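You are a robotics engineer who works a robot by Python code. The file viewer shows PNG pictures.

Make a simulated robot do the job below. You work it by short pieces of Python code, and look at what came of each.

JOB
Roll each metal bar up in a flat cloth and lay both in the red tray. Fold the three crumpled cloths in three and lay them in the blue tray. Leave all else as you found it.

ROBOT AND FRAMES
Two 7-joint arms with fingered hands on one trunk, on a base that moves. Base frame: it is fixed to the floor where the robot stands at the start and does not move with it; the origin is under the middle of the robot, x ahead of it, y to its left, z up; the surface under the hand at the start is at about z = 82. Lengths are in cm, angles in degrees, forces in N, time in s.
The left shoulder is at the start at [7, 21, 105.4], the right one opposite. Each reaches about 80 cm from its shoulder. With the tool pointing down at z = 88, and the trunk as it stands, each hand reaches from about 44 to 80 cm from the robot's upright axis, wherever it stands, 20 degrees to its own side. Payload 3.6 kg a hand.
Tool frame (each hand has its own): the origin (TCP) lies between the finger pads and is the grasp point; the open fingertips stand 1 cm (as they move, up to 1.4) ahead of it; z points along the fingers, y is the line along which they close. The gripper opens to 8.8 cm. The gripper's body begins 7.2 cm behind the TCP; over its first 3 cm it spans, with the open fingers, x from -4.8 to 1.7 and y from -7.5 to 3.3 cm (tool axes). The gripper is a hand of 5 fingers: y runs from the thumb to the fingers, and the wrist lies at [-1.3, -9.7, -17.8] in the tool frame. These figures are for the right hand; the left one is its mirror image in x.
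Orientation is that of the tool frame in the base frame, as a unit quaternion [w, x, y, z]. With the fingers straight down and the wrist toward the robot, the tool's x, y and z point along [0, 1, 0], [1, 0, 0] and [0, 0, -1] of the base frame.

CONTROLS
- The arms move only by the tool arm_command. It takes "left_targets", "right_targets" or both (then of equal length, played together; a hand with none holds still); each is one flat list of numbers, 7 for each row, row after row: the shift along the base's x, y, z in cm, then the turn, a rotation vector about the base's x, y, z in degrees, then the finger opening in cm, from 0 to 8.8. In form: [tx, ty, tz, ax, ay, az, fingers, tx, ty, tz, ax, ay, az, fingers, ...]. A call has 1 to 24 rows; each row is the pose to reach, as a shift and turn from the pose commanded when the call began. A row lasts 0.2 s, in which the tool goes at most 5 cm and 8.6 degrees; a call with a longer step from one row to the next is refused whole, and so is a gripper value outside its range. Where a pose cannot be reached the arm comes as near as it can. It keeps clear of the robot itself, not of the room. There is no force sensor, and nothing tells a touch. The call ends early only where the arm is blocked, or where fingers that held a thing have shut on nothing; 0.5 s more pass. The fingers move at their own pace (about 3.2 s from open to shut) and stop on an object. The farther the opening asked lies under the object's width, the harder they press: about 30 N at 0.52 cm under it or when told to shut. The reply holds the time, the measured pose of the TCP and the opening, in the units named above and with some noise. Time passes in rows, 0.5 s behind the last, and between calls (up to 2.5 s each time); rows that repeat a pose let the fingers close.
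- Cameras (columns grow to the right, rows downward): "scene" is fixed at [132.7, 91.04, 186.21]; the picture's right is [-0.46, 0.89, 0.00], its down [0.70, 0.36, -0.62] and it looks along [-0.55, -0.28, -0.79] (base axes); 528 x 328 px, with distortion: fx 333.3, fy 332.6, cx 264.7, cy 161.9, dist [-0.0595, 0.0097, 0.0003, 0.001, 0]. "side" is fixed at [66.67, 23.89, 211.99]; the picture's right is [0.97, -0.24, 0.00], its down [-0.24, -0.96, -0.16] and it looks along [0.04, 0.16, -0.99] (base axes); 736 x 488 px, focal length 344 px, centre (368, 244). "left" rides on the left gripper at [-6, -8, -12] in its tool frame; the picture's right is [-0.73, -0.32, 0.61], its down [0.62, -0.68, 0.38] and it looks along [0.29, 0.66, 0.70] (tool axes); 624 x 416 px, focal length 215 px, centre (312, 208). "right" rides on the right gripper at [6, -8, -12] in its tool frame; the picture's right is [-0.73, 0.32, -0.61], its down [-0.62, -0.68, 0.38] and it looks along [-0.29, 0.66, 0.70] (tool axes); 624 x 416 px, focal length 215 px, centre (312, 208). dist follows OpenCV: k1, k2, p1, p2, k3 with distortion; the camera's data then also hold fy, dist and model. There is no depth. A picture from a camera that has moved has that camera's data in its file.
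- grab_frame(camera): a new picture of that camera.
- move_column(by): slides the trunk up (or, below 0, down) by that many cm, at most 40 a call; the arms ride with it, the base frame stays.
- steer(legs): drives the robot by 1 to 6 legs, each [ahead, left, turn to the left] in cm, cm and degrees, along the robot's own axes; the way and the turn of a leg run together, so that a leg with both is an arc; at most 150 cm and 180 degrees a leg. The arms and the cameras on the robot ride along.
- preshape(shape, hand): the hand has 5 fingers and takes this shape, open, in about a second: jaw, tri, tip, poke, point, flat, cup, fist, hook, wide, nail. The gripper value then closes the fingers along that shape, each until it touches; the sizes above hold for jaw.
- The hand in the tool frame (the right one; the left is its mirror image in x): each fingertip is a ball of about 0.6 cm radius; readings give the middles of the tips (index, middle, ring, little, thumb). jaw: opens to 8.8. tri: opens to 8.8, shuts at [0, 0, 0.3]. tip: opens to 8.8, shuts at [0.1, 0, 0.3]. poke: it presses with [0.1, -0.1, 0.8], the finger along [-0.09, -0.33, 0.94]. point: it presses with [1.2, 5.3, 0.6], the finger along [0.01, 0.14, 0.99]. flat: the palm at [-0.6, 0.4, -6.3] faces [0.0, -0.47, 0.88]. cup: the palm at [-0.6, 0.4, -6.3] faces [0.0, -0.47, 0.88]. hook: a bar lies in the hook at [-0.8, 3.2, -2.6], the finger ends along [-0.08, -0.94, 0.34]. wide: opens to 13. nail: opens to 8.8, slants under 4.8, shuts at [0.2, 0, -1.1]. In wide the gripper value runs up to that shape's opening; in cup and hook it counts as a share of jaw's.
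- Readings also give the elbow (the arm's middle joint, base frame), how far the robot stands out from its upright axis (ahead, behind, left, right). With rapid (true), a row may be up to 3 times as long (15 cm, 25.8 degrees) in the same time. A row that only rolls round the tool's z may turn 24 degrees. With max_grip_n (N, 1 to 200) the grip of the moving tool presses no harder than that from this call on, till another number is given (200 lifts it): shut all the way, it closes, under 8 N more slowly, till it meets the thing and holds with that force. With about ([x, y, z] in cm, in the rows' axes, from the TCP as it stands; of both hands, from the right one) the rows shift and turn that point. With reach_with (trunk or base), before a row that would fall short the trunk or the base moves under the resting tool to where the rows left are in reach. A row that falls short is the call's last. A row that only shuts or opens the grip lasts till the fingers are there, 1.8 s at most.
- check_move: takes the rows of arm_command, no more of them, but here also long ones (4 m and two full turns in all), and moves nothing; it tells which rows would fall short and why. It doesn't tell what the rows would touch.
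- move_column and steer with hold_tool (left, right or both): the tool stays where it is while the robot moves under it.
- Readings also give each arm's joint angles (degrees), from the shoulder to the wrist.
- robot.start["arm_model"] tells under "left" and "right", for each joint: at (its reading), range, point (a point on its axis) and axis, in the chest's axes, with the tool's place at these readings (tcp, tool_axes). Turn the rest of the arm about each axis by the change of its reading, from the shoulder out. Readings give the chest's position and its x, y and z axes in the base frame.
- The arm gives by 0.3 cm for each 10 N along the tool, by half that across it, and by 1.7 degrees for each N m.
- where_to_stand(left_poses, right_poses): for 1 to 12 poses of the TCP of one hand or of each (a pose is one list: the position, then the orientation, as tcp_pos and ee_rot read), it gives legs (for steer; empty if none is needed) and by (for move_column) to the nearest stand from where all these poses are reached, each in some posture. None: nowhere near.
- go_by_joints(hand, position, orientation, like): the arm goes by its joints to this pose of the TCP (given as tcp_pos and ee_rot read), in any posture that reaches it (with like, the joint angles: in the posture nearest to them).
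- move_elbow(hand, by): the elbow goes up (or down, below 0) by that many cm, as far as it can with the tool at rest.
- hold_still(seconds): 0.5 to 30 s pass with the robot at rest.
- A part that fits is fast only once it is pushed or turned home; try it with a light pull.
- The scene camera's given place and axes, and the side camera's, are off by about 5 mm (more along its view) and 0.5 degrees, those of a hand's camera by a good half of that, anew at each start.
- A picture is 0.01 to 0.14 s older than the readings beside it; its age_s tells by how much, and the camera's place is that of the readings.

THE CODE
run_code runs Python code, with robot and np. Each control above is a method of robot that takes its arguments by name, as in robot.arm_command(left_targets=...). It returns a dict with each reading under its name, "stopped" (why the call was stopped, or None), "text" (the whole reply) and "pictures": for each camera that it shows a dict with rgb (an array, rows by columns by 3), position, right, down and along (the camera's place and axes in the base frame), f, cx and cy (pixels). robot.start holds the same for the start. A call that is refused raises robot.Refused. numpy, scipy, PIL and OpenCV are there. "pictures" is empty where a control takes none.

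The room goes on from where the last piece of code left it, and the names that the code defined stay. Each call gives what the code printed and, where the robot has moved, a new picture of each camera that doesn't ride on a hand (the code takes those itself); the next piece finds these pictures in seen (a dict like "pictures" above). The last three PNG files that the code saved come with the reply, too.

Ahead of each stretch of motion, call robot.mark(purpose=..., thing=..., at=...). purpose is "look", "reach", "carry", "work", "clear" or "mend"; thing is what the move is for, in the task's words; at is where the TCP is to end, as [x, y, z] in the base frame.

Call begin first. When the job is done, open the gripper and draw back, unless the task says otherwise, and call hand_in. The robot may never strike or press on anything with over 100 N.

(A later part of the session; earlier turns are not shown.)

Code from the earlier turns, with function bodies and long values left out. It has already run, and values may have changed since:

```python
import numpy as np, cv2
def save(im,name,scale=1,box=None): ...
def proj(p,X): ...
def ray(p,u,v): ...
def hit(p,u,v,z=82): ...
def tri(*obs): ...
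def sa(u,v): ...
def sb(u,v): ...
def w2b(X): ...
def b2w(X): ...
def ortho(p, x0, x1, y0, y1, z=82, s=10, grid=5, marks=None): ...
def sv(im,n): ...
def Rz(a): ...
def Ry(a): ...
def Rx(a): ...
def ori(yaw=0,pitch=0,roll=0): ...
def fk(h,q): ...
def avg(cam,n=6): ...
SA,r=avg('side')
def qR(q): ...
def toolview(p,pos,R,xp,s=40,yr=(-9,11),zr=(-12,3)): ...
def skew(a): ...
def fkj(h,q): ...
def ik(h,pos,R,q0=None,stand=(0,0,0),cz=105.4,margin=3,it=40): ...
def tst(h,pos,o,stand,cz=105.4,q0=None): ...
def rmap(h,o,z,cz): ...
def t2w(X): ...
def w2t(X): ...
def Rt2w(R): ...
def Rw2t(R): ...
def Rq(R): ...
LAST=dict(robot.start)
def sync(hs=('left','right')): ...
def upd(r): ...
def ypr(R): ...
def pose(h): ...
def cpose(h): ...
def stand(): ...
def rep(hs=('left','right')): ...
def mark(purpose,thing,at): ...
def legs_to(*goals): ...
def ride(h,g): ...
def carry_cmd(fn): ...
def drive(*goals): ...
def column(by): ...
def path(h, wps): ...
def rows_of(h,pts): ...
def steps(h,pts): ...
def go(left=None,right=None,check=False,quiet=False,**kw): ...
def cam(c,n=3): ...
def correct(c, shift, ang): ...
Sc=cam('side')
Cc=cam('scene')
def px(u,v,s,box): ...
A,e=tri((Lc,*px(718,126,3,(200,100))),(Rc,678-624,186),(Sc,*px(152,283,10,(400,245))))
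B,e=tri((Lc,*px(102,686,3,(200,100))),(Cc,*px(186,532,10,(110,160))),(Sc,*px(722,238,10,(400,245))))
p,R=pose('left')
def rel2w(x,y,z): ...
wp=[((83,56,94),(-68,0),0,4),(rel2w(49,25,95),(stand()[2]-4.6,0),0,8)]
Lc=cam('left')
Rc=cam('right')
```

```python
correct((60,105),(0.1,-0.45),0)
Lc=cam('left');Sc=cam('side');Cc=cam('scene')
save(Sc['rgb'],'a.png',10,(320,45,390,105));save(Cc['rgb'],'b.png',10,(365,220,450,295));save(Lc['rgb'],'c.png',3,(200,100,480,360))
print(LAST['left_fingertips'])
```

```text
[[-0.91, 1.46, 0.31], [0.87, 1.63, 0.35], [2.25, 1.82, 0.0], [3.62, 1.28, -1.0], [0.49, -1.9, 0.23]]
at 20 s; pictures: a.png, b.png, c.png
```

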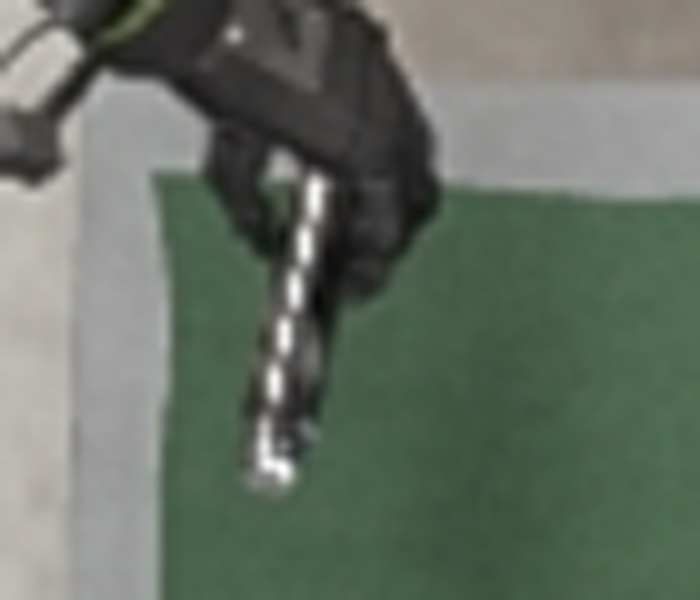

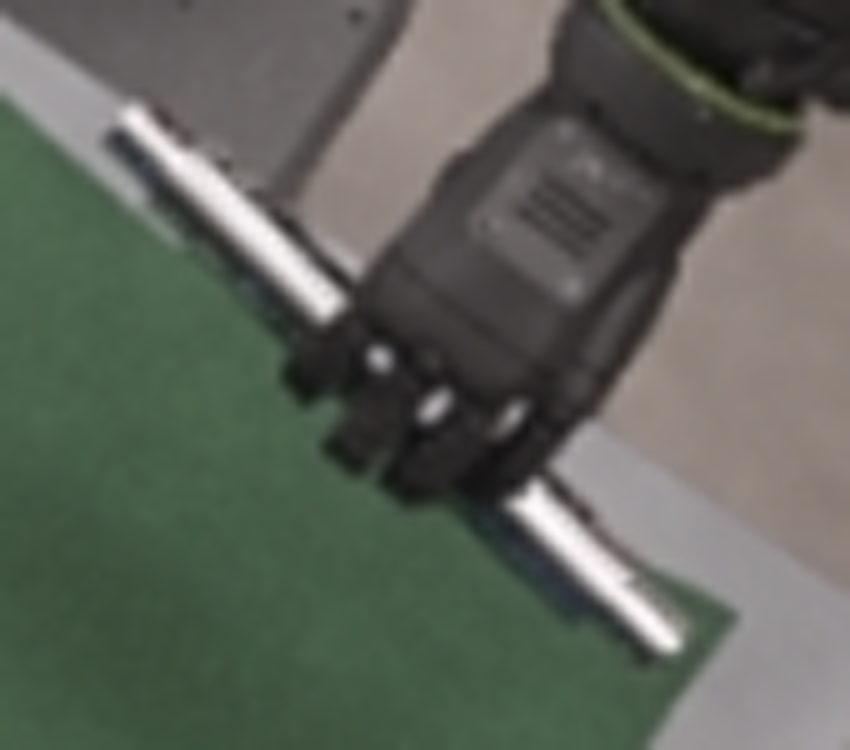

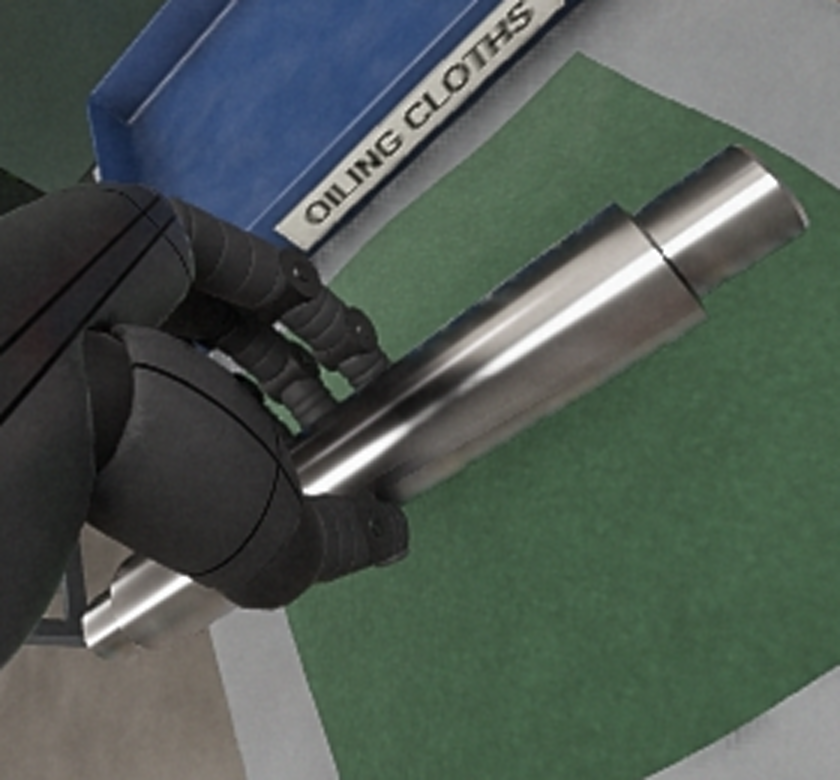

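```python
A,e=tri((Lc,*px(771,188,3,(200,100))),(Cc,*px(118,122,10,(365,220))),(Sc,*px(271,478,10,(320,45))));print(b2w(A),e)
B,e=tri((Lc,*px(88,640,3,(200,100))),(Cc,*px(670,652,10,(365,220))));print(b2w(B),e)
p,R=pose('left');a=(b2w(A)-p)@R;b=(b2w(B)-p)@R;print(a,b,np.linalg.norm(A-B))
```

```text
[ 50.21064553 116.3212677   95.21994946] [0.07, 0.08, 0.06]
[ 53.60099049 136.30259041  94.69993601] [0.21, 0.21]
[-9.84023009 -1.187309   -0.14604105] [10.35220921  0.57802224  0.26275094] 20.273581585490113
at 20 s; pictures: none, as the robot has not moved
```

```python
mark('carry','steel bar',(53.2,124.9,83.55))
go(left=[((53.2,124.9,86),(4.5,0,1),0,6),((53.2,124.9,83.55),None,0,4)])
Lc=cam('left');im1=ortho(Lc,42,66,108,142,z=83.5,s=20,grid=2)
mark('clear','steel bar',(52,125,92))
go(left=[(None,None,4.4,1)],quiet=True)
go(left=[((53.2,124.9,88),None,4.6,3),((50,124,95),(0,0),4.6,4)])
Lc=cam('left');sv(np.hstack([im1,ortho(Lc,42,66,108,142,z=83.5,s=20,grid=2)]),'a.png')
```

```text
left [ 53.11 124.92  83.91] [4.2 0.5 0.9] g 1.59 dev [-0.09  0.02  0.36] q [ 102   60 -123  122   42  -58   84]
right [ 58.52  87.5  106.45] [ 0.3 -0.1 -0.1] g 8.77 dev [ 0.07  0.06 -0.03] q [ 127   39 -113  105  -97   68 -112]
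t 22.9 stand [ 2.700e+00  1.007e+02 -1.000e-01] cz 111.21 stopped None
left [ 50.   124.01  95.09] [-0.2  0.4 -0.2] g 4.52 dev [0.   0.01 0.09] q [ 118   68 -117  131   61  -66   71]
right [ 58.54  87.53 106.44] [ 0.3 -0.1 -0.1] g 8.77 dev [ 0.09  0.08 -0.04] q [ 127   39 -112  105  -97   68 -113]
t 27.4 stand [ 2.700e+00  1.007e+02 -1.000e-01] cz 111.11 stopped None
at 27 s; pictures: scene, side, a.png
```

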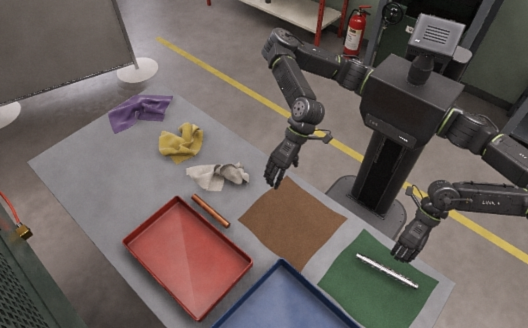

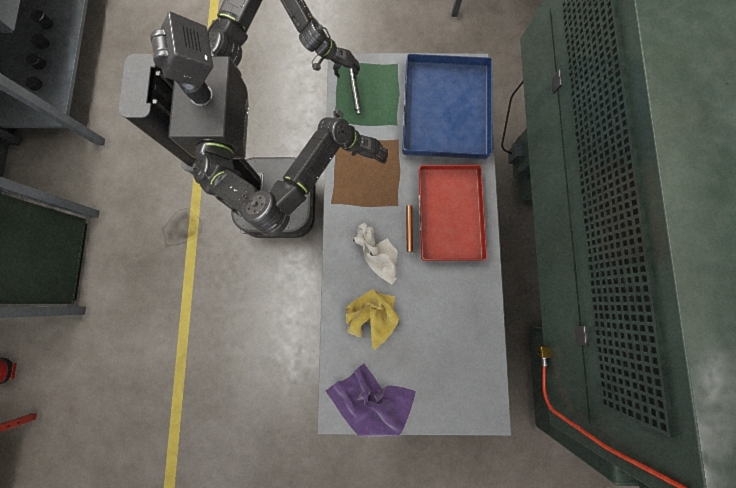

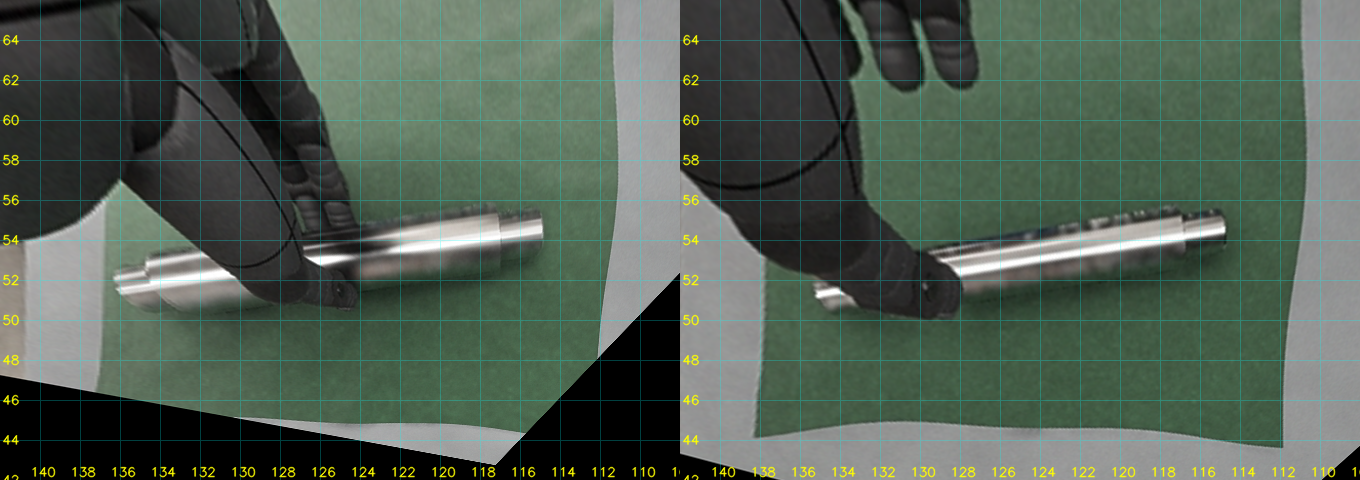

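```python
mark('mend','steel bar',(53,125,83.9))
go(left=[((53.0,124.7,88),(8,0),4.4,4),((53.0,124.7,83.75),None,4.2,3)],quiet=True)
go(left=[(None,None,0,1),(None,None,0,1)],max_grip_n=16,quiet=True)
go(left=[((53.0,124.7,84.5),None,0,2),((53.0,124.7,84.5),(0,0),0,4)]);print(LAST['left_fingertips'])
Lc=cam('left');Cc=cam('scene');sv(np.hstack([ortho(Lc,42,66,108,142,z=84.6,s=20,grid=2),ortho(Cc,42,66,108,142,z=84.6,s=20,grid=2)]),'a.png')
```

```text
left [ 53.05 124.74  84.29] [ 0.1  0.  -0.2] g 1.96 dev [ 0.05  0.04 -0.21] q [ 103   62 -123  121   44  -54   79]
right [ 58.57  87.57 106.44] [ 0.3 -0.1 -0.1] g 8.77 dev [ 0.13  0.12 -0.04] q [ 126   39 -113  106  -97   68 -112]
t 32.8 stand [ 2.700e+00  1.007e+02 -1.000e-01] cz 111.38 stopped None
[[-0.51, 1.62, 0.43], [0.97, 1.75, 0.5], [2.23, 1.53, 0.0], [3.6, 1.19, -1.01], [-0.03, -1.82, 0.25]]
at 33 s; pictures: scene, side, a.png
```

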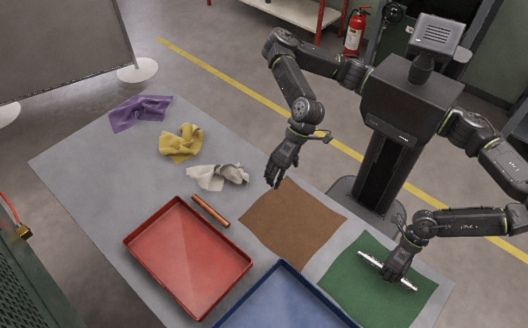

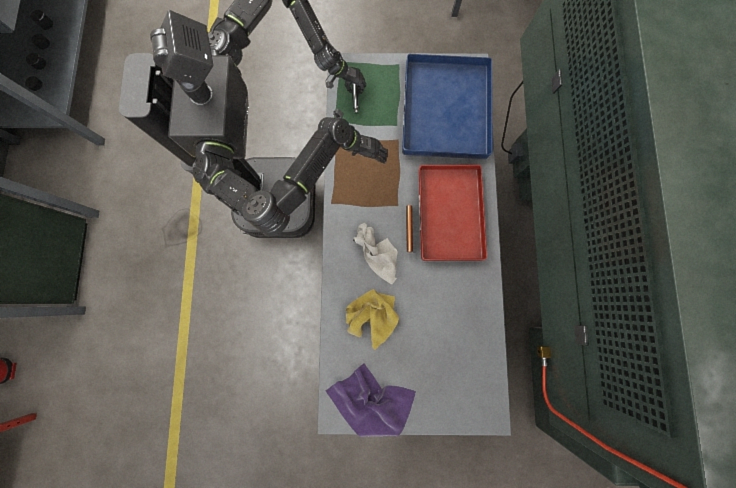

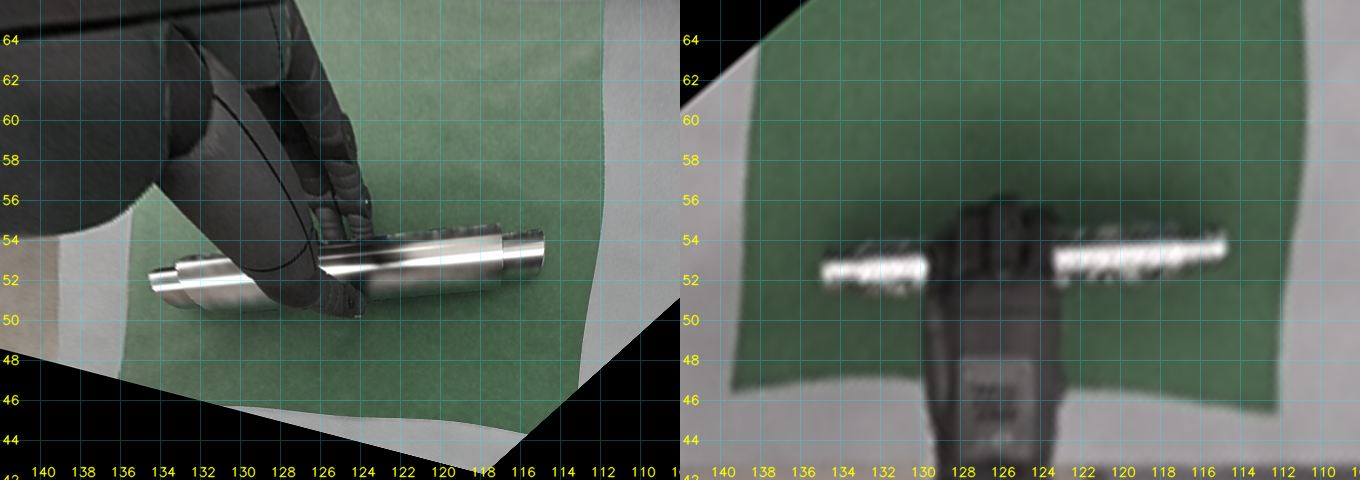

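```python
go(left=[((53.0,124.8,85.8),None,0,3),((53.1,124.9,85.8),(-6,0),0,4),(None,None,0,2)]);print(LAST['left_fingertips'])
Lc=cam('left');Cc=cam('scene');sv(np.hstack([ortho(Lc,42,66,108,142,z=85.7,s=20,grid=2),ortho(Cc,42,66,108,142,z=85.7,s=20,grid=2)]),'a.png')
sv(np.hstack([ortho(Lc,40,74,108,142,z=82.2,s=20,grid=2),ortho(Cc,40,74,108,142,z=82.2,s=20,grid=2)]),'b.png')
```

```text
!! time_s: 34.4
left_tcp_pos: [82.04, 110.05, 85.84]
left_ee_rot: [0.002, 0.805, 0.593, 0.0]
left_grip_width: 0.01
left_shape: jaw
left_fingertips: [[-0.5, 0.66, 0.43], [0.9, 0.62, 0.38], [2.27, 0.65, 0.05], [3.49, 0.37, -1.01], [-0.09, -0.66, 0.33]]
left_joint angles: [105.6, 63.2, -124.3, 121.6, 46.9, -51.4, 73.2]
left_elbow: [61.1, 138.9, 114.3]
right_tcp_pos: [78.58, 72.44, 106.44]
right_ee_rot: [0.0, 0.784, 0.62, -0.001]
right_grip_width: 8.77
right_shape: jaw
right_fingertips: [[0.55, 4.91, 0.23], [-0.88, 5.02, 0.35], [-2.33, 4.97, 0.06], [-3.66, 4.82, -1.57], [0.03, -5.0, 0.06]]
right_joint angles: [126.3, 39.2, -112.8, 105.5, -97.2, 67.8, -112.2]
right_elbow: [46.5, 54.3, 125.7]
left joints allow a turn about the tool's z of: [30.0, -110.0]
trunk travel left (down, up): [-65.2, 28.8]
robot x, y, heading: [27.46, 98.4, -13.7]
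stands out: [62.0, 27.0, 55.0, 46.0]
chest position: [28.22, 98.12, 111.56]
chest axes: [[0.9728, -0.2317, -0.0026], [0.2317, 0.9728, -0.0005], [0.0027, -0.0002, 1.0]]
stopped in row 6 (left hand): the held thing left the tool; the commanded pose is now the measured one
left [ 53.03 124.89  85.84] [-3.6  0.2 -0.1] g 0.01 dev [-0.07 -0.01  0.04] q [ 106   63 -124  122   47  -51   73]
right [ 58.51  87.52 106.44] [ 0.3 -0.1 -0.1] g 8.77 dev [ 0.06  0.08 -0.04] q [ 126   39 -113  106  -97   68 -112]
t 34.4 stand [ 2.700e+00  1.007e+02 -1.000e-01] cz 111.56 stopped stopped in row 6 (left hand): the held thing left the tool; the commanded pose is now the measured one
Traceback (most recent call last):
  File "code20", line 2, in <module>
    go(left=[((53.0,124.8,85.8),None,0,3),((53.1,124.9,85.8),(-6,0),0,4),(None,None,0,2)]);print(LAST['left_fingertips'])
    ~~^^^^^^^^^^^^^^^^^^^^^^^^^^^^^^^^^^^^^^^^^^^^^^^^^^^^^^^^^^^^^^^^^^^^^^^^^^^^^^^^^^^^
  File "code9", line 82, in go
    print('!!',r['text']);rep();sync(list(PT));raise RuntimeError('stopped')
                                               ^^^^^^^^^^^^^^^^^^^^^^^^^^^^^
RuntimeError: stopped
at 34 s; pictures: scene, side
```

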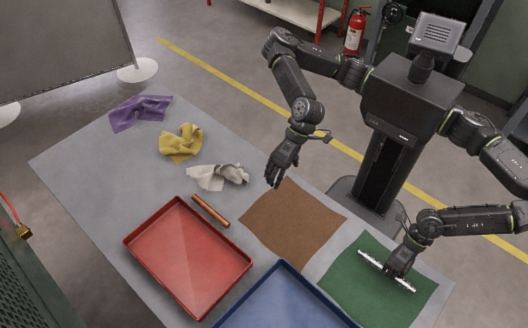

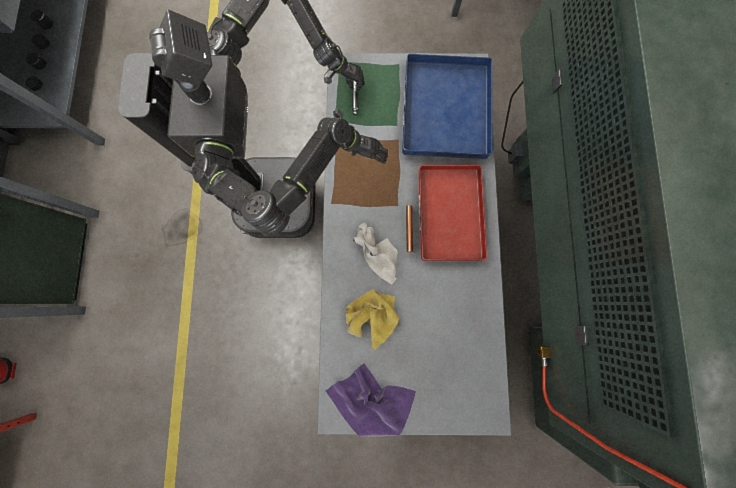

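```python
Lc=cam('left');Cc=cam('scene');Rc=cam('right');Sc=cam('side')
sv(np.hstack([ortho(Lc,42,66,108,142,z=83.7,s=20,grid=2),ortho(Cc,42,66,108,142,z=83.7,s=20,grid=2)]),'a.png')
sv(np.hstack([ortho(Sc,40,74,108,142,z=82.2,s=20,grid=2),ortho(Cc,40,74,108,142,z=82.2,s=20,grid=2)]),'b.png')
sv(np.hstack([Lc['rgb'],Rc['rgb']]),'c.png')
```

```text
at 34 s; pictures: a.png, b.png, c.png
```

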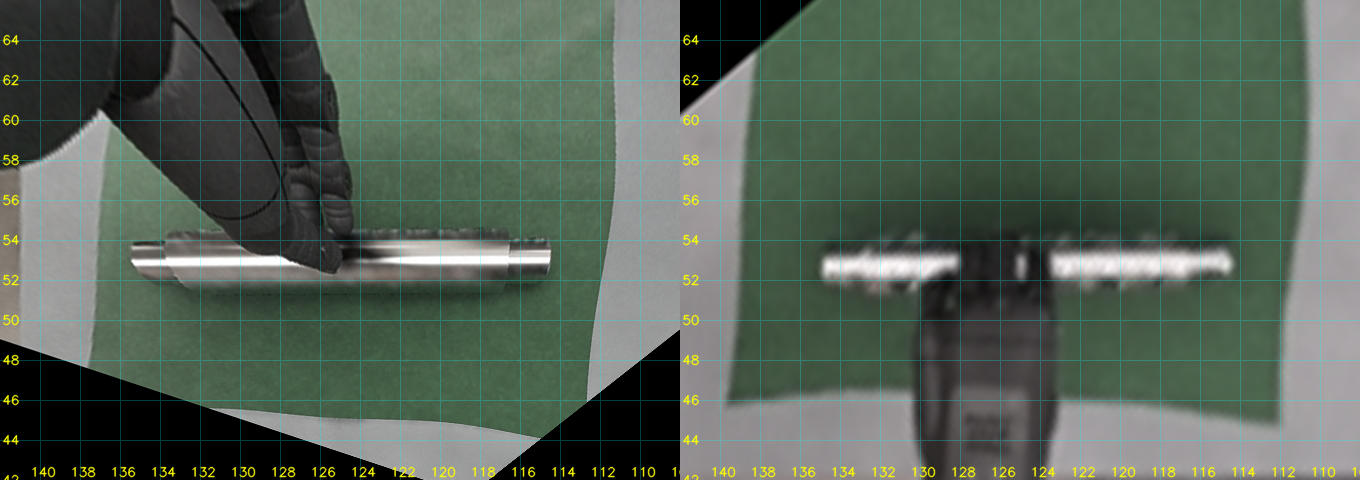

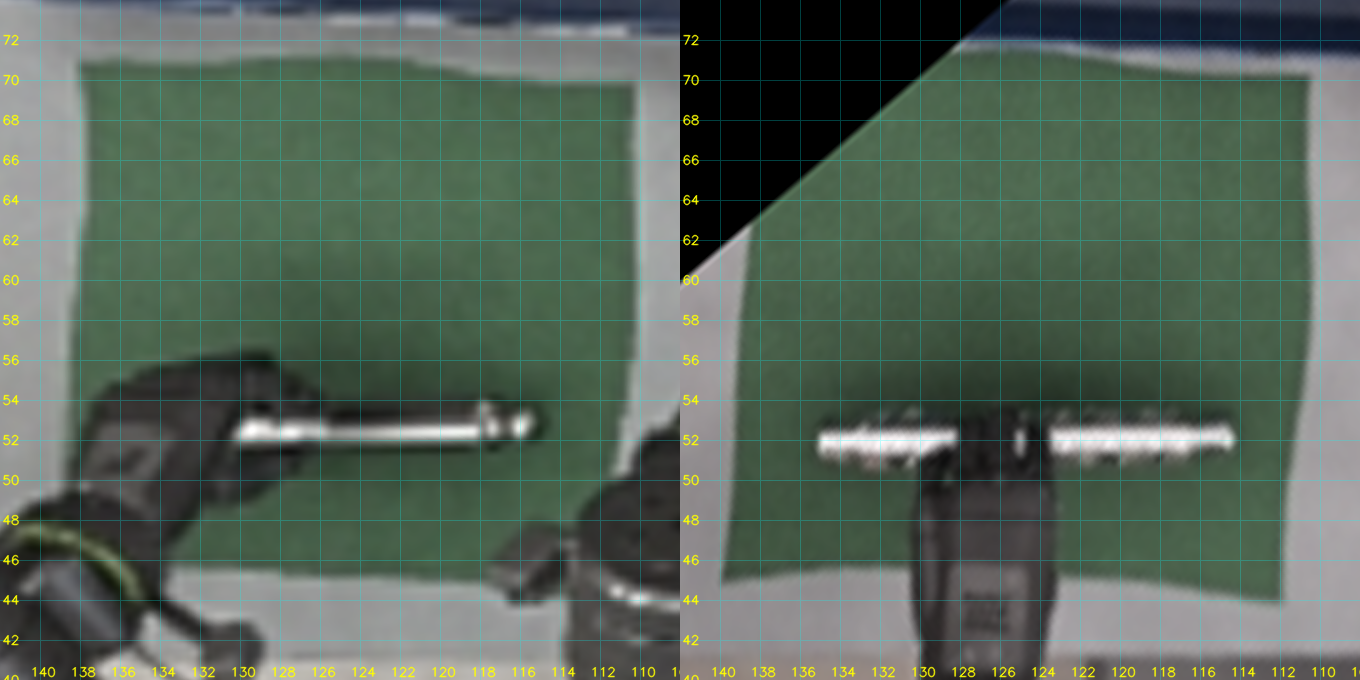

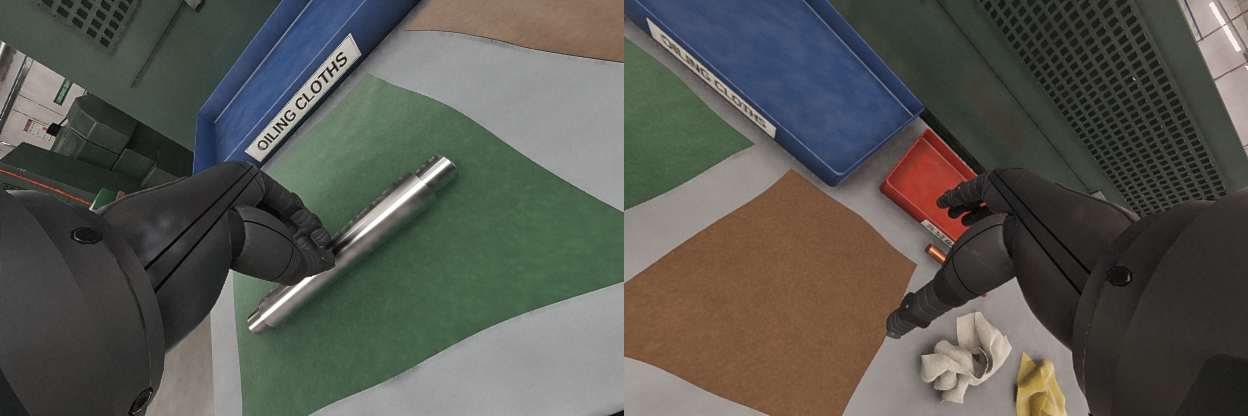

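```python
mark('clear','steel bar',(49,118,95))
go(left=[((52.5,124.5,89),None,0.5,2),((49,118,95),(0,0),3.0,4)],max_grip_n=200,quiet=True)
s=stand()
q,e,el=ik('right',[73,67.4,97],ori(0,10),[100,35,-115,80,70,-55,60],stand=s,cz=111.4);print(q.round(0),e,el)
mark('reach','copper bar',(74.2,67.4,83.3))
r=upd(robot.go_by_joints(hand='right',position=[float(v) for v in w2t([73,67.4,97])],orientation=Rq(Rw2t(ori(0,10))),like=[float(v) for v in q]));sync(['right']);rep()
go(right=[((74.0,67.4,88.5),(0,10),4.0,5)])
Rc=cam('right');print(LAST['right_fingertips'])
sv(np.hstack([ortho(Rc,62,86,54,82,z=83.25,s=25,grid=2,marks=[pose('right')[0]]),ortho(Rc,62,86,54,82,z=85.4,s=25,grid=2)]),'a.png');sv(Rc['rgb'],'c.png')
```

```text
[ 103.   47. -111.   68.   80.  -40.   31.] 0.004814979291622431 [ 32.08576792  59.1914159  115.66565529]
left [ 49.05 117.95  95.02] [-0.   0.2  0. ] g 2.95 dev [ 0.05 -0.05  0.02] q [ 116   56 -116  134   59  -70   84]
right [73.06 67.41 96.98] [0.  9.9 0.2] g 8.78 dev [0. 0. 0.] q [ 102   50 -107   73   76  -42   33]
t 40.4 stand [ 2.700e+00  1.007e+02 -1.000e-01] cz 111.57 stopped None
left [ 48.99 117.94  94.98] [-0.   0.2  0. ] g 2.95 dev [-0.01 -0.06 -0.02] q [ 116   56 -116  134   59  -70   84]
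right [73.94 67.38 88.54] [-0.  10.1 -0.1] g 4.46 dev [-0.06 -0.02  0.04] q [  91   47 -107   68   69  -34   37]
t 41.9 stand [ 2.700e+00  1.007e+02 -1.000e-01] cz 111.57 stopped None
[[0.47, 2.79, 0.36], [-0.98, 2.71, 0.37], [-2.31, 2.69, -0.01], [-3.58, 2.94, -0.97], [-0.01, -2.88, 0.25]]
at 42 s; pictures: scene, side, a.png, c.png
```

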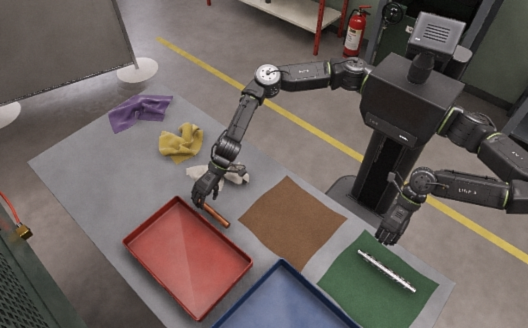

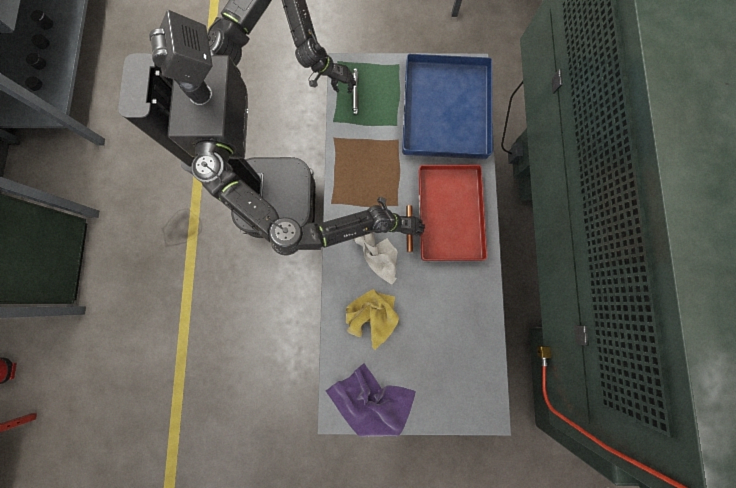

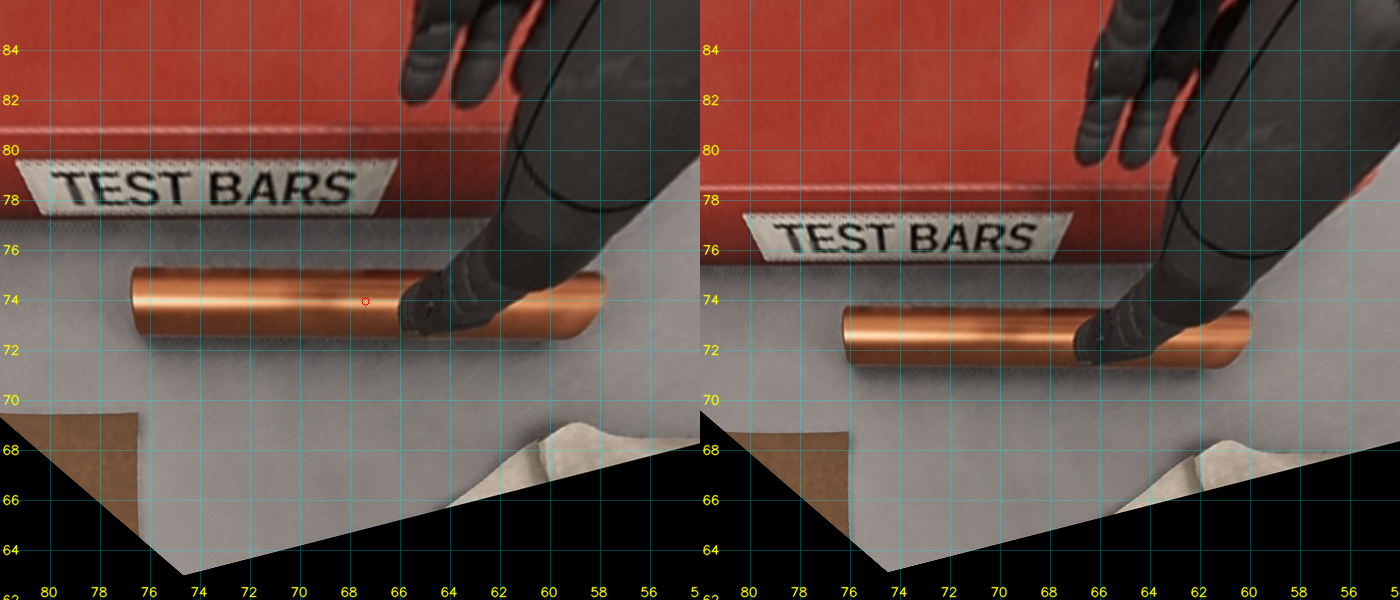

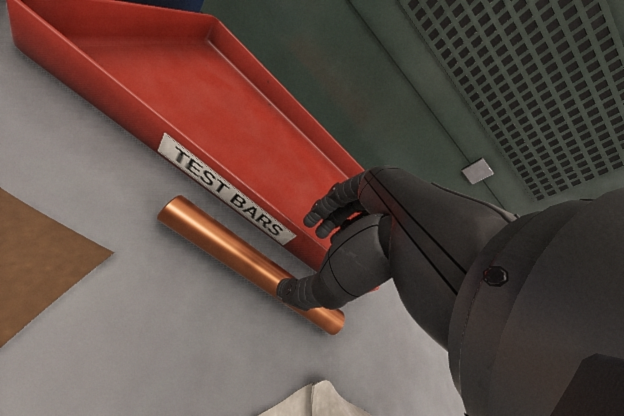

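```python
go(right=[((73.85,67.7,85.3),(0,7),3.8,2),((73.9,67.7,83.3),(0,3),3.8,3)],quiet=True)
go(right=[(None,None,0,1),(None,None,0,1)]);print(LAST['right_fingertips'])
mark('carry','copper bar',(52.3,90.9,83.6))
go(right=[((73.3,67.9,88),(0,2),0,4),((66,80,90),(0,0),0,5),((54,90,87),None,0,6),((52.3,90.9,84.6),None,0,4),(None,None,0,2)]);print(LAST['right_fingertips'])
Rc=cam('right');Lc=cam('left');Cc=cam('scene')
sv(np.hstack([ortho(c,42,66,76,106,z=84.5,s=18,grid=2) for c in(Lc,Rc,Cc)]),'a.png');sv(np.hstack([Lc['rgb'],Rc['rgb']]),'c.png')
```

```text
left [ 49.01 117.96  94.98] [-0.   0.2  0. ] g 2.95 dev [ 0.01 -0.04 -0.02] q [ 116   56 -116  134   59  -70   84]
right [73.85 67.74 83.29] [ 0.3  2.9 -0.2] g 1.66 dev [-0.05  0.04 -0.01] q [  86   41 -107   57   81  -35   26]
t 45.4 stand [ 2.700e+00  1.007e+02 -1.000e-01] cz 111.66 stopped None
[[0.35, 1.58, 0.33], [-0.92, 1.67, 0.27], [-2.3, 1.54, -0.07], [-3.56, 1.19, -1.0], [0.03, -1.43, 0.21]]
left [ 49.04 117.99  94.97] [-0.   0.2  0. ] g 2.95 dev [ 0.04 -0.01 -0.03] q [ 116   56 -116  134   60  -70   84]
right [52.22 90.94 84.62] [-0.   0.2 -0.1] g 1.44 dev [-0.08  0.04  0.02] q [  95   38 -113  121   43  -71   97]
t 49.7 stand [ 2.700e+00  1.007e+02 -1.000e-01] cz 111.45 stopped None
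[[0.72, 1.41, 0.28], [-0.91, 1.49, 0.32], [-2.29, 1.53, 0.02], [-3.6, 1.01, -1.14], [-0.17, -1.5, 0.27]]
at 50 s; pictures: scene, side, a.png, c.png
```

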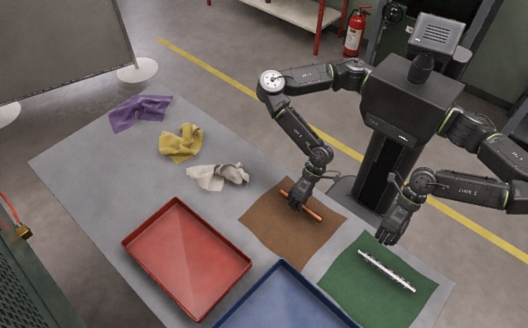

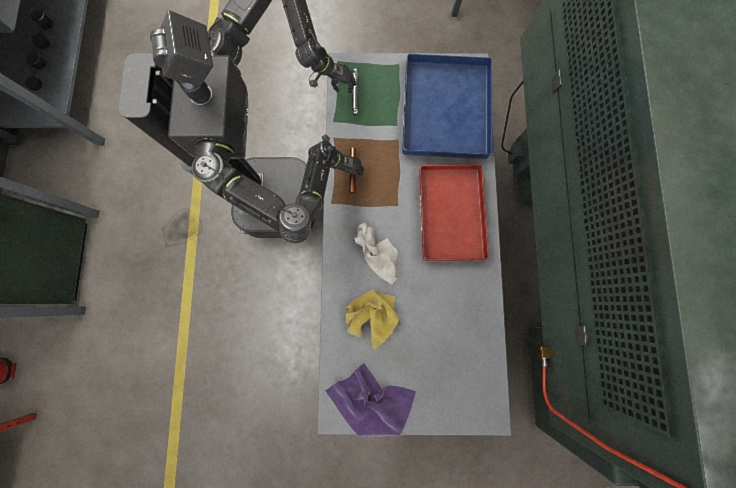

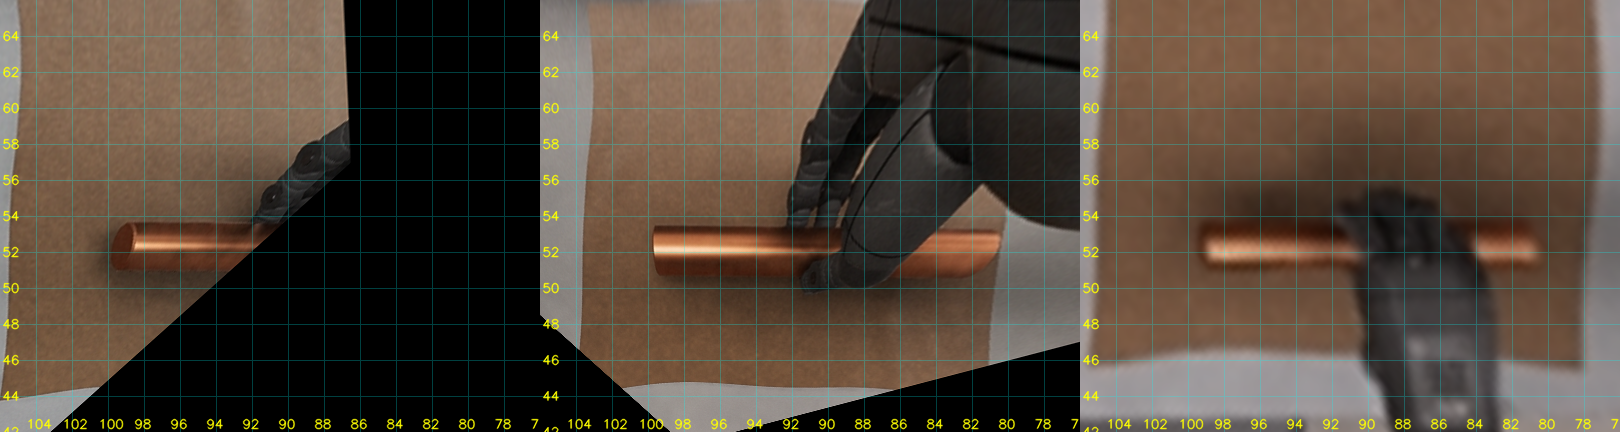

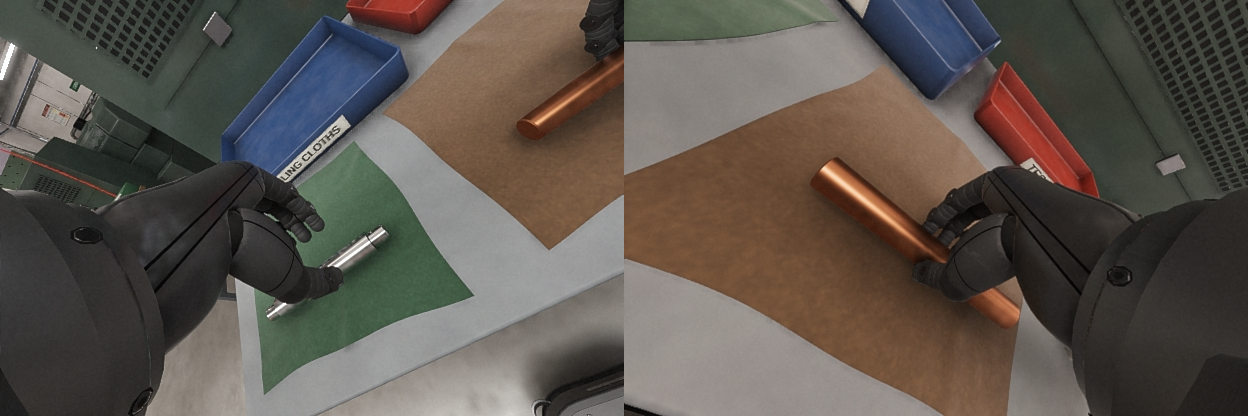

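```python
go(right=[((52.3,91.6,83.6),None,0,4)],quiet=True);rep(['right'])
mark('clear','copper bar',(52.3,91.6,87))
go(right=[(None,None,3.8,1)],quiet=True)
mark('reach','near edge of the brown cloth',(47.2,80.5,83.1))
go(right=[((52.3,91.6,87),None,3.8,3),((48,83,87),None,3.0,4),((47.2,80.5,84.5),None,3.0,3)],
   left=[((49,117,95),None,3.0,2),((47.5,104,88),None,3.0,5),((47.2,101.5,84.5),None,3.0,3)])
Rc=cam('right');Lc=cam('left');Cc=cam('scene');print(LAST['left_fingertips'],LAST['right_fingertips'])
def tips(h): p,R=pose(h);return np.array(LAST[h+'_fingertips'])@R.T+p
mk=list(tips('left'))+list(tips('right'))
sv(np.hstack([ortho(c,40,62,75,107,z=82.2,s=17,grid=2,marks=mk) for c in(Lc,Rc,Cc)]),'a.png');sv(np.hstack([Lc['rgb'],Rc['rgb']]),'c.png')
```

```text
right [52.24 91.65 83.66] [-0.   0.2 -0.1] g 1.46 dev [-0.06  0.05  0.06] q [  93   36 -113  120   42  -71   98]
t 51.0 stand [ 2.700e+00  1.007e+02 -1.000e-01] cz 111.45 stopped None
left [ 47.2  101.49  84.53] [-0.   0.1  0.1] g 2.95 dev [-0.   -0.01  0.03] q [ 106   15 -124  122   50  -71  120]
right [47.1  80.41 84.53] [ 0.1  0.  -0.2] g 2.95 dev [-0.1  -0.09  0.03] q [ 101   61 -124  135   37  -65   91]
t 55.8 stand [ 2.700e+00  1.007e+02 -1.000e-01] cz 111.5 stopped None
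[[-0.5, 2.15, 0.32], [0.89, 2.05, 0.27], [2.26, 2.1, 0.0], [3.62, 2.32, -1.05], [-0.04, -2.11, 0.19]] [[0.46, 2.0, 0.29], [-0.91, 2.09, 0.46], [-2.21, 2.1, -0.02], [-3.54, 2.28, -1.14], [0.06, -2.2, 0.22]]
at 56 s; pictures: scene, side, a.png, c.png
```

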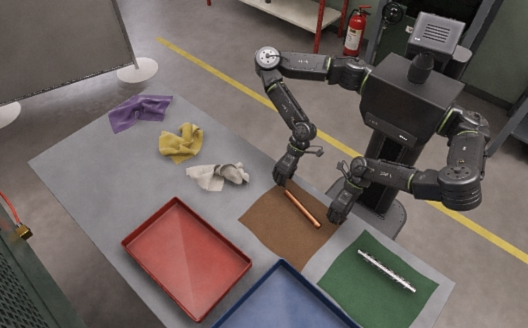

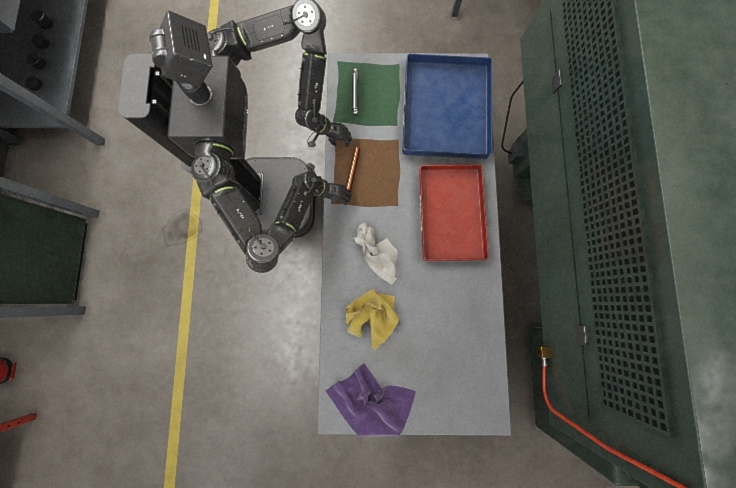

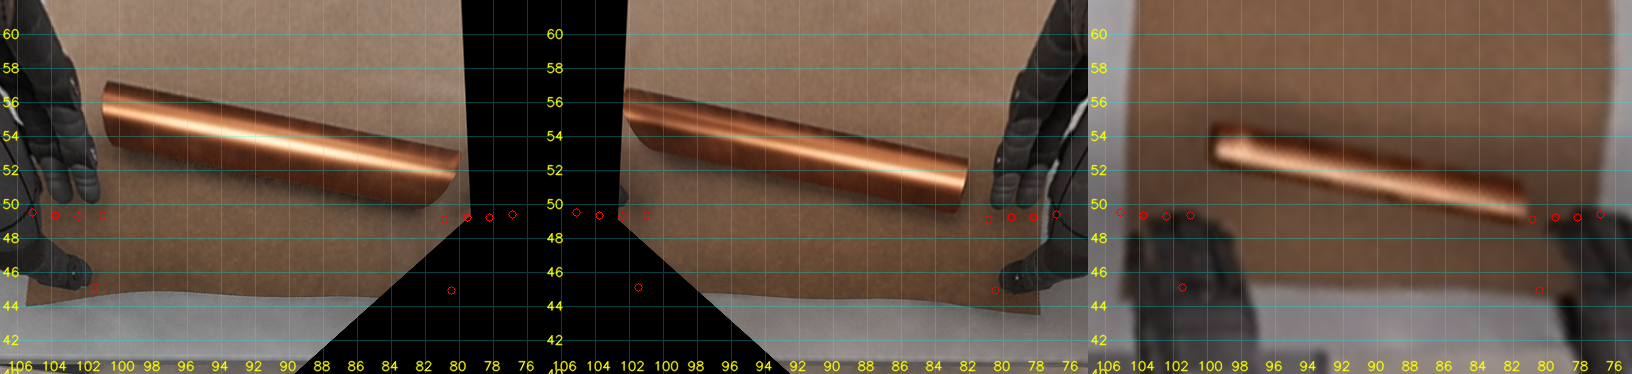

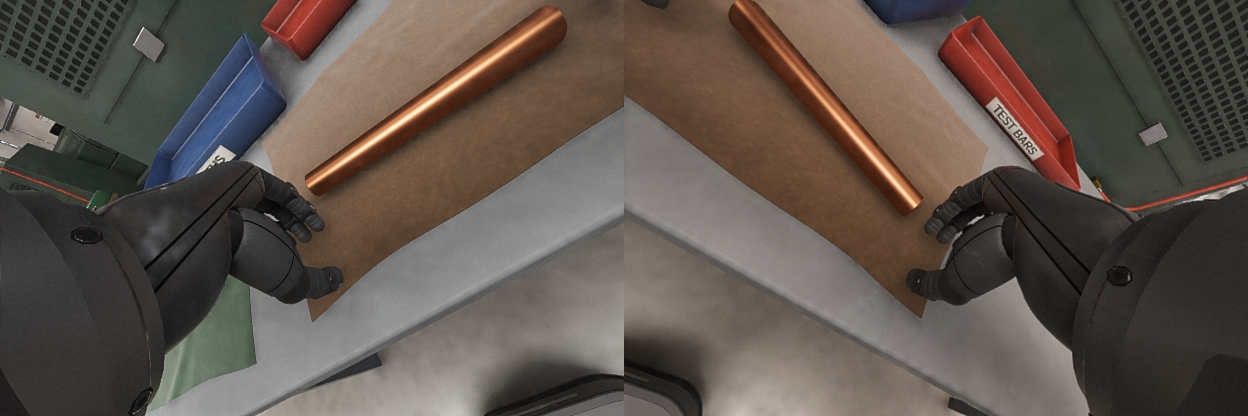

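```python
sv(np.hstack([ortho(c,44,60,77,105,z=83.5,s=19,grid=2) for c in(Lc,Rc,Cc)]),'a.png')
Sc=cam('side');sv(np.hstack([ortho(c,70,108,50,98,z=85.4,s=14,grid=2) for c in(SA,Sc)]),'b.png')
```

```text
at 56 s; pictures: a.png, b.png
```

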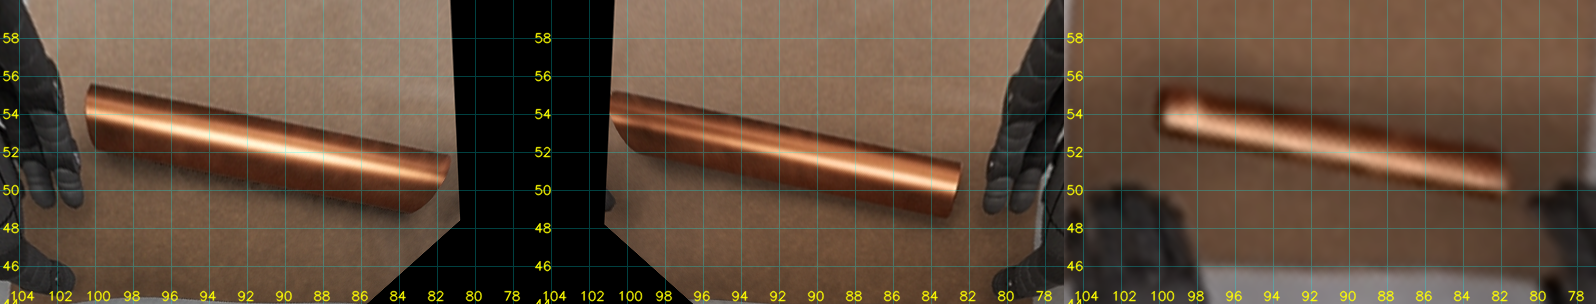

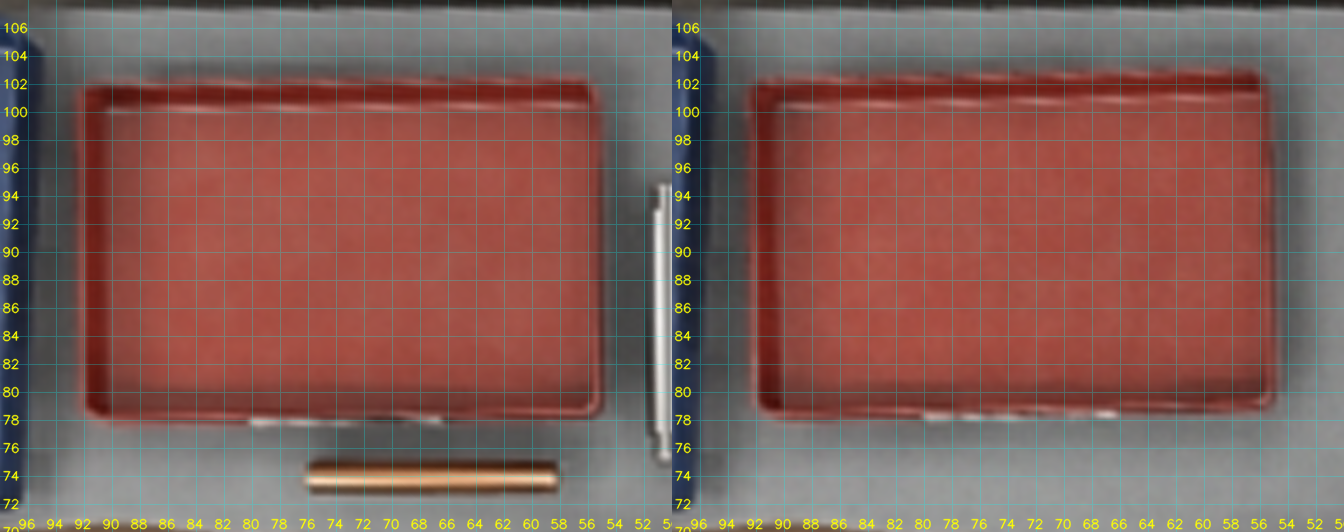

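```python
def ends(c,yaw,z,d=7.6):
    v=Rz(yaw)@[0,d,0];c=np.array([c[0],c[1],z]);return c+v,c-v
l0,r0=ends((52.0,91.4),-11.4,86.8);l1,r1=ends((52.0,91.4),-11.4,83.55)
wl=[((47.6,101.3,86.8),None,3.6,2),(l0,(-11.4,0,-7),4.0,4),(l1,None,3.8,3)]
wr=[((47.4,80.7,86.8),None,3.6,2),(r0,(-11.4,0,7),4.0,4),(r1,None,3.8,3)]
r=go(left=wl,right=wr,check=True)
if 'every row is in reach' in r['text'] and 'short' not in r['text']:
    mark('mend','copper bar',l1)
    go(left=wl,right=wr,quiet=True)
    go(left=[(None,None,0,2)],right=[(None,None,0,2)],max_grip_n=18)
    l2,r2=ends((52.0,91.4),-11.4,84.5);l3,r3=ends((52.2,91.0),0,84.5);l4,r4=ends((52.2,91.0),0,83.55)
    go(left=[(l2,None,0,2),(l3,(0,0,-7),0,4),(l4,None,0,3)],right=[(r2,None,0,2),(r3,(0,0,7),0,4),(r4,None,0,3)])
    Rc=cam('right');Lc=cam('left');Cc=cam('scene')
    sv(np.hstack([ortho(c,42,60,76,106,z=83.5,s=18,grid=2) for c in(Lc,Rc,Cc)]),'a.png')
```

```text
left rows 9 max step 2.2 cm 3.3 deg
right rows 9 max step 1.5 cm 3.3 deg
every row is in reach
left fingertips at the last pose, as now bent (base frame): [[78.1, 83.3, 83.3], [78.6, 84.5, 83.1], [79.2, 85.8, 83.3], [80.0, 87.0, 84.1], [74.5, 85.5, 83.3]]
right fingertips at the last pose, as now bent (base frame): [[71.9, 70.5, 83.3], [71.4, 69.2, 83.1], [70.8, 67.9, 83.3], [70.5, 66.6, 84.3], [67.9, 71.8, 83.4]]
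left [53.53 98.89 83.6 ] [-11.6   0.3  -7.1] g 2.02 dev [0.03 0.04 0.05] q [ 102   18 -124  108   46  -51  105]
right [50.38 83.91 83.56] [-11.4   0.    6.9] g 1.83 dev [-0.11 -0.04  0.01] q [  96   52 -119  128   37  -67  107]
t 60.0 stand [ 2.700e+00  1.007e+02 -1.000e-01] cz 111.5 stopped None
left [52.3  98.58 83.64] [ 0.  0. -7.] g 1.94 dev [ 0.1  -0.02  0.09] q [ 101   15 -121  110   48  -62  116]
right [52.11 83.35 83.61] [-0.1  0.1  6.9] g 1.81 dev [-0.09 -0.05  0.06] q [  99   55 -121  124   39  -54   93]
t 62.4 stand [ 2.700e+00  1.007e+02 -1.000e-01] cz 111.39 stopped None
at 62 s; pictures: scene, side, a.png
```

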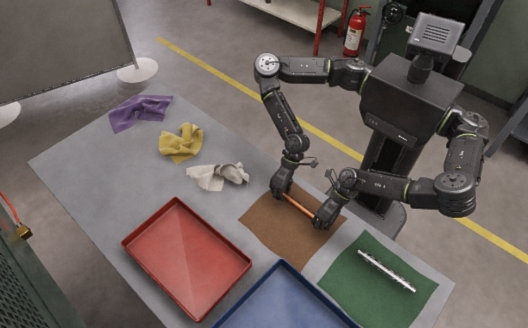

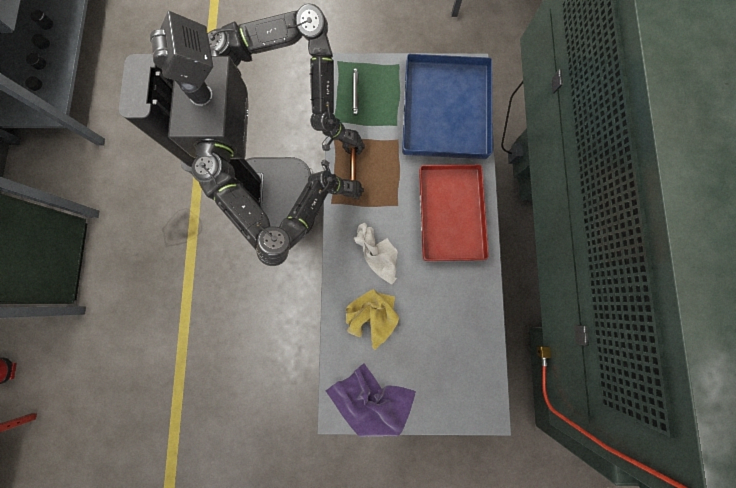

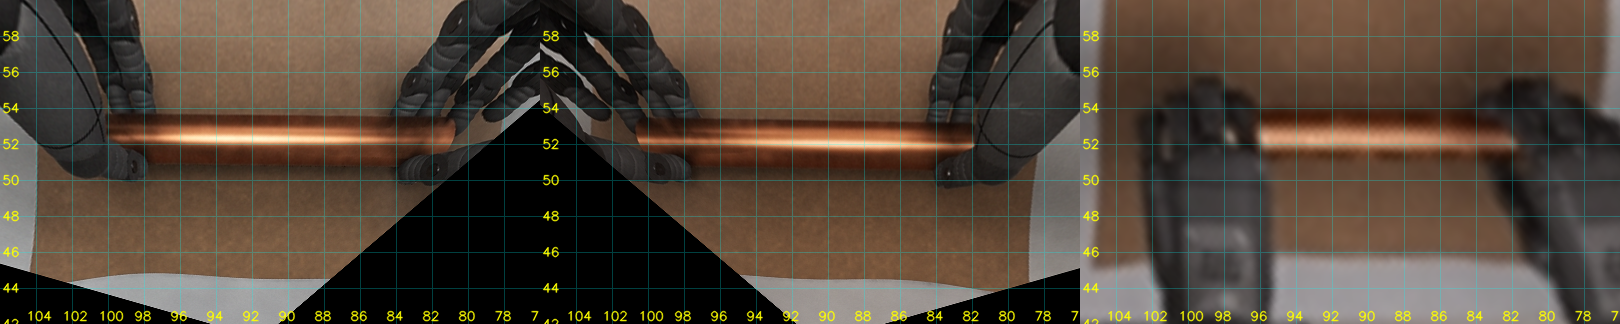

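```python
mark('reach','near edge of the brown cloth',(47.2,101.5,83.1))
go(left=[(None,None,3.6,1)],right=[(None,None,3.6,1)],quiet=True)
go(left=[((52.2,99,86.6),None,3.6,3),((47.8,101.3,86.3),(0,0,0),3.0,3),((47.2,101.5,83.15),None,3.0,4)],
   right=[((52.2,83,86.6),None,3.6,3),((47.4,80.7,86.3),(0,0,0),3.0,3),((46.8,80.5,83.15),None,3.0,4)],max_grip_n=200)
Rc=cam('right');Lc=cam('left');Cc=cam('scene');print(tips('left').round(2),tips('right').round(2))
mk=list(tips('left'))+list(tips('right'))
sv(np.hstack([ortho(c,40,62,75,107,z=82.2,s=17,grid=2,marks=mk) for c in(Lc,Rc,Cc)]),'a.png');sv(np.hstack([Lc['rgb'],Rc['rgb']]),'c.png')
```

```text
left [ 47.23 101.46  83.17] [-0.   0.1  0.1] g 3.01 dev [ 0.03 -0.04  0.02] q [ 103   15 -124  121   47  -72  120]
right [46.68 80.48 83.18] [-0.   0.1 -0.1] g 2.92 dev [-0.12 -0.02  0.03] q [  99   61 -125  135   33  -65   93]
t 66.3 stand [ 2.700e+00  1.007e+02 -1.000e-01] cz 111.56 stopped None
[[ 49.3  100.99  82.82]
 [ 49.32 102.36  82.87]
 [ 49.33 103.85  83.17]
 [ 49.52 105.05  84.23]
 [ 45.05 101.46  82.97]] [[48.7  80.98 82.79]
 [48.72 79.55 82.86]
 [48.78 78.1  83.22]
 [48.98 76.97 84.19]
 [44.49 80.55 83.03]]
at 66 s; pictures: scene, side, a.png, c.png
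```

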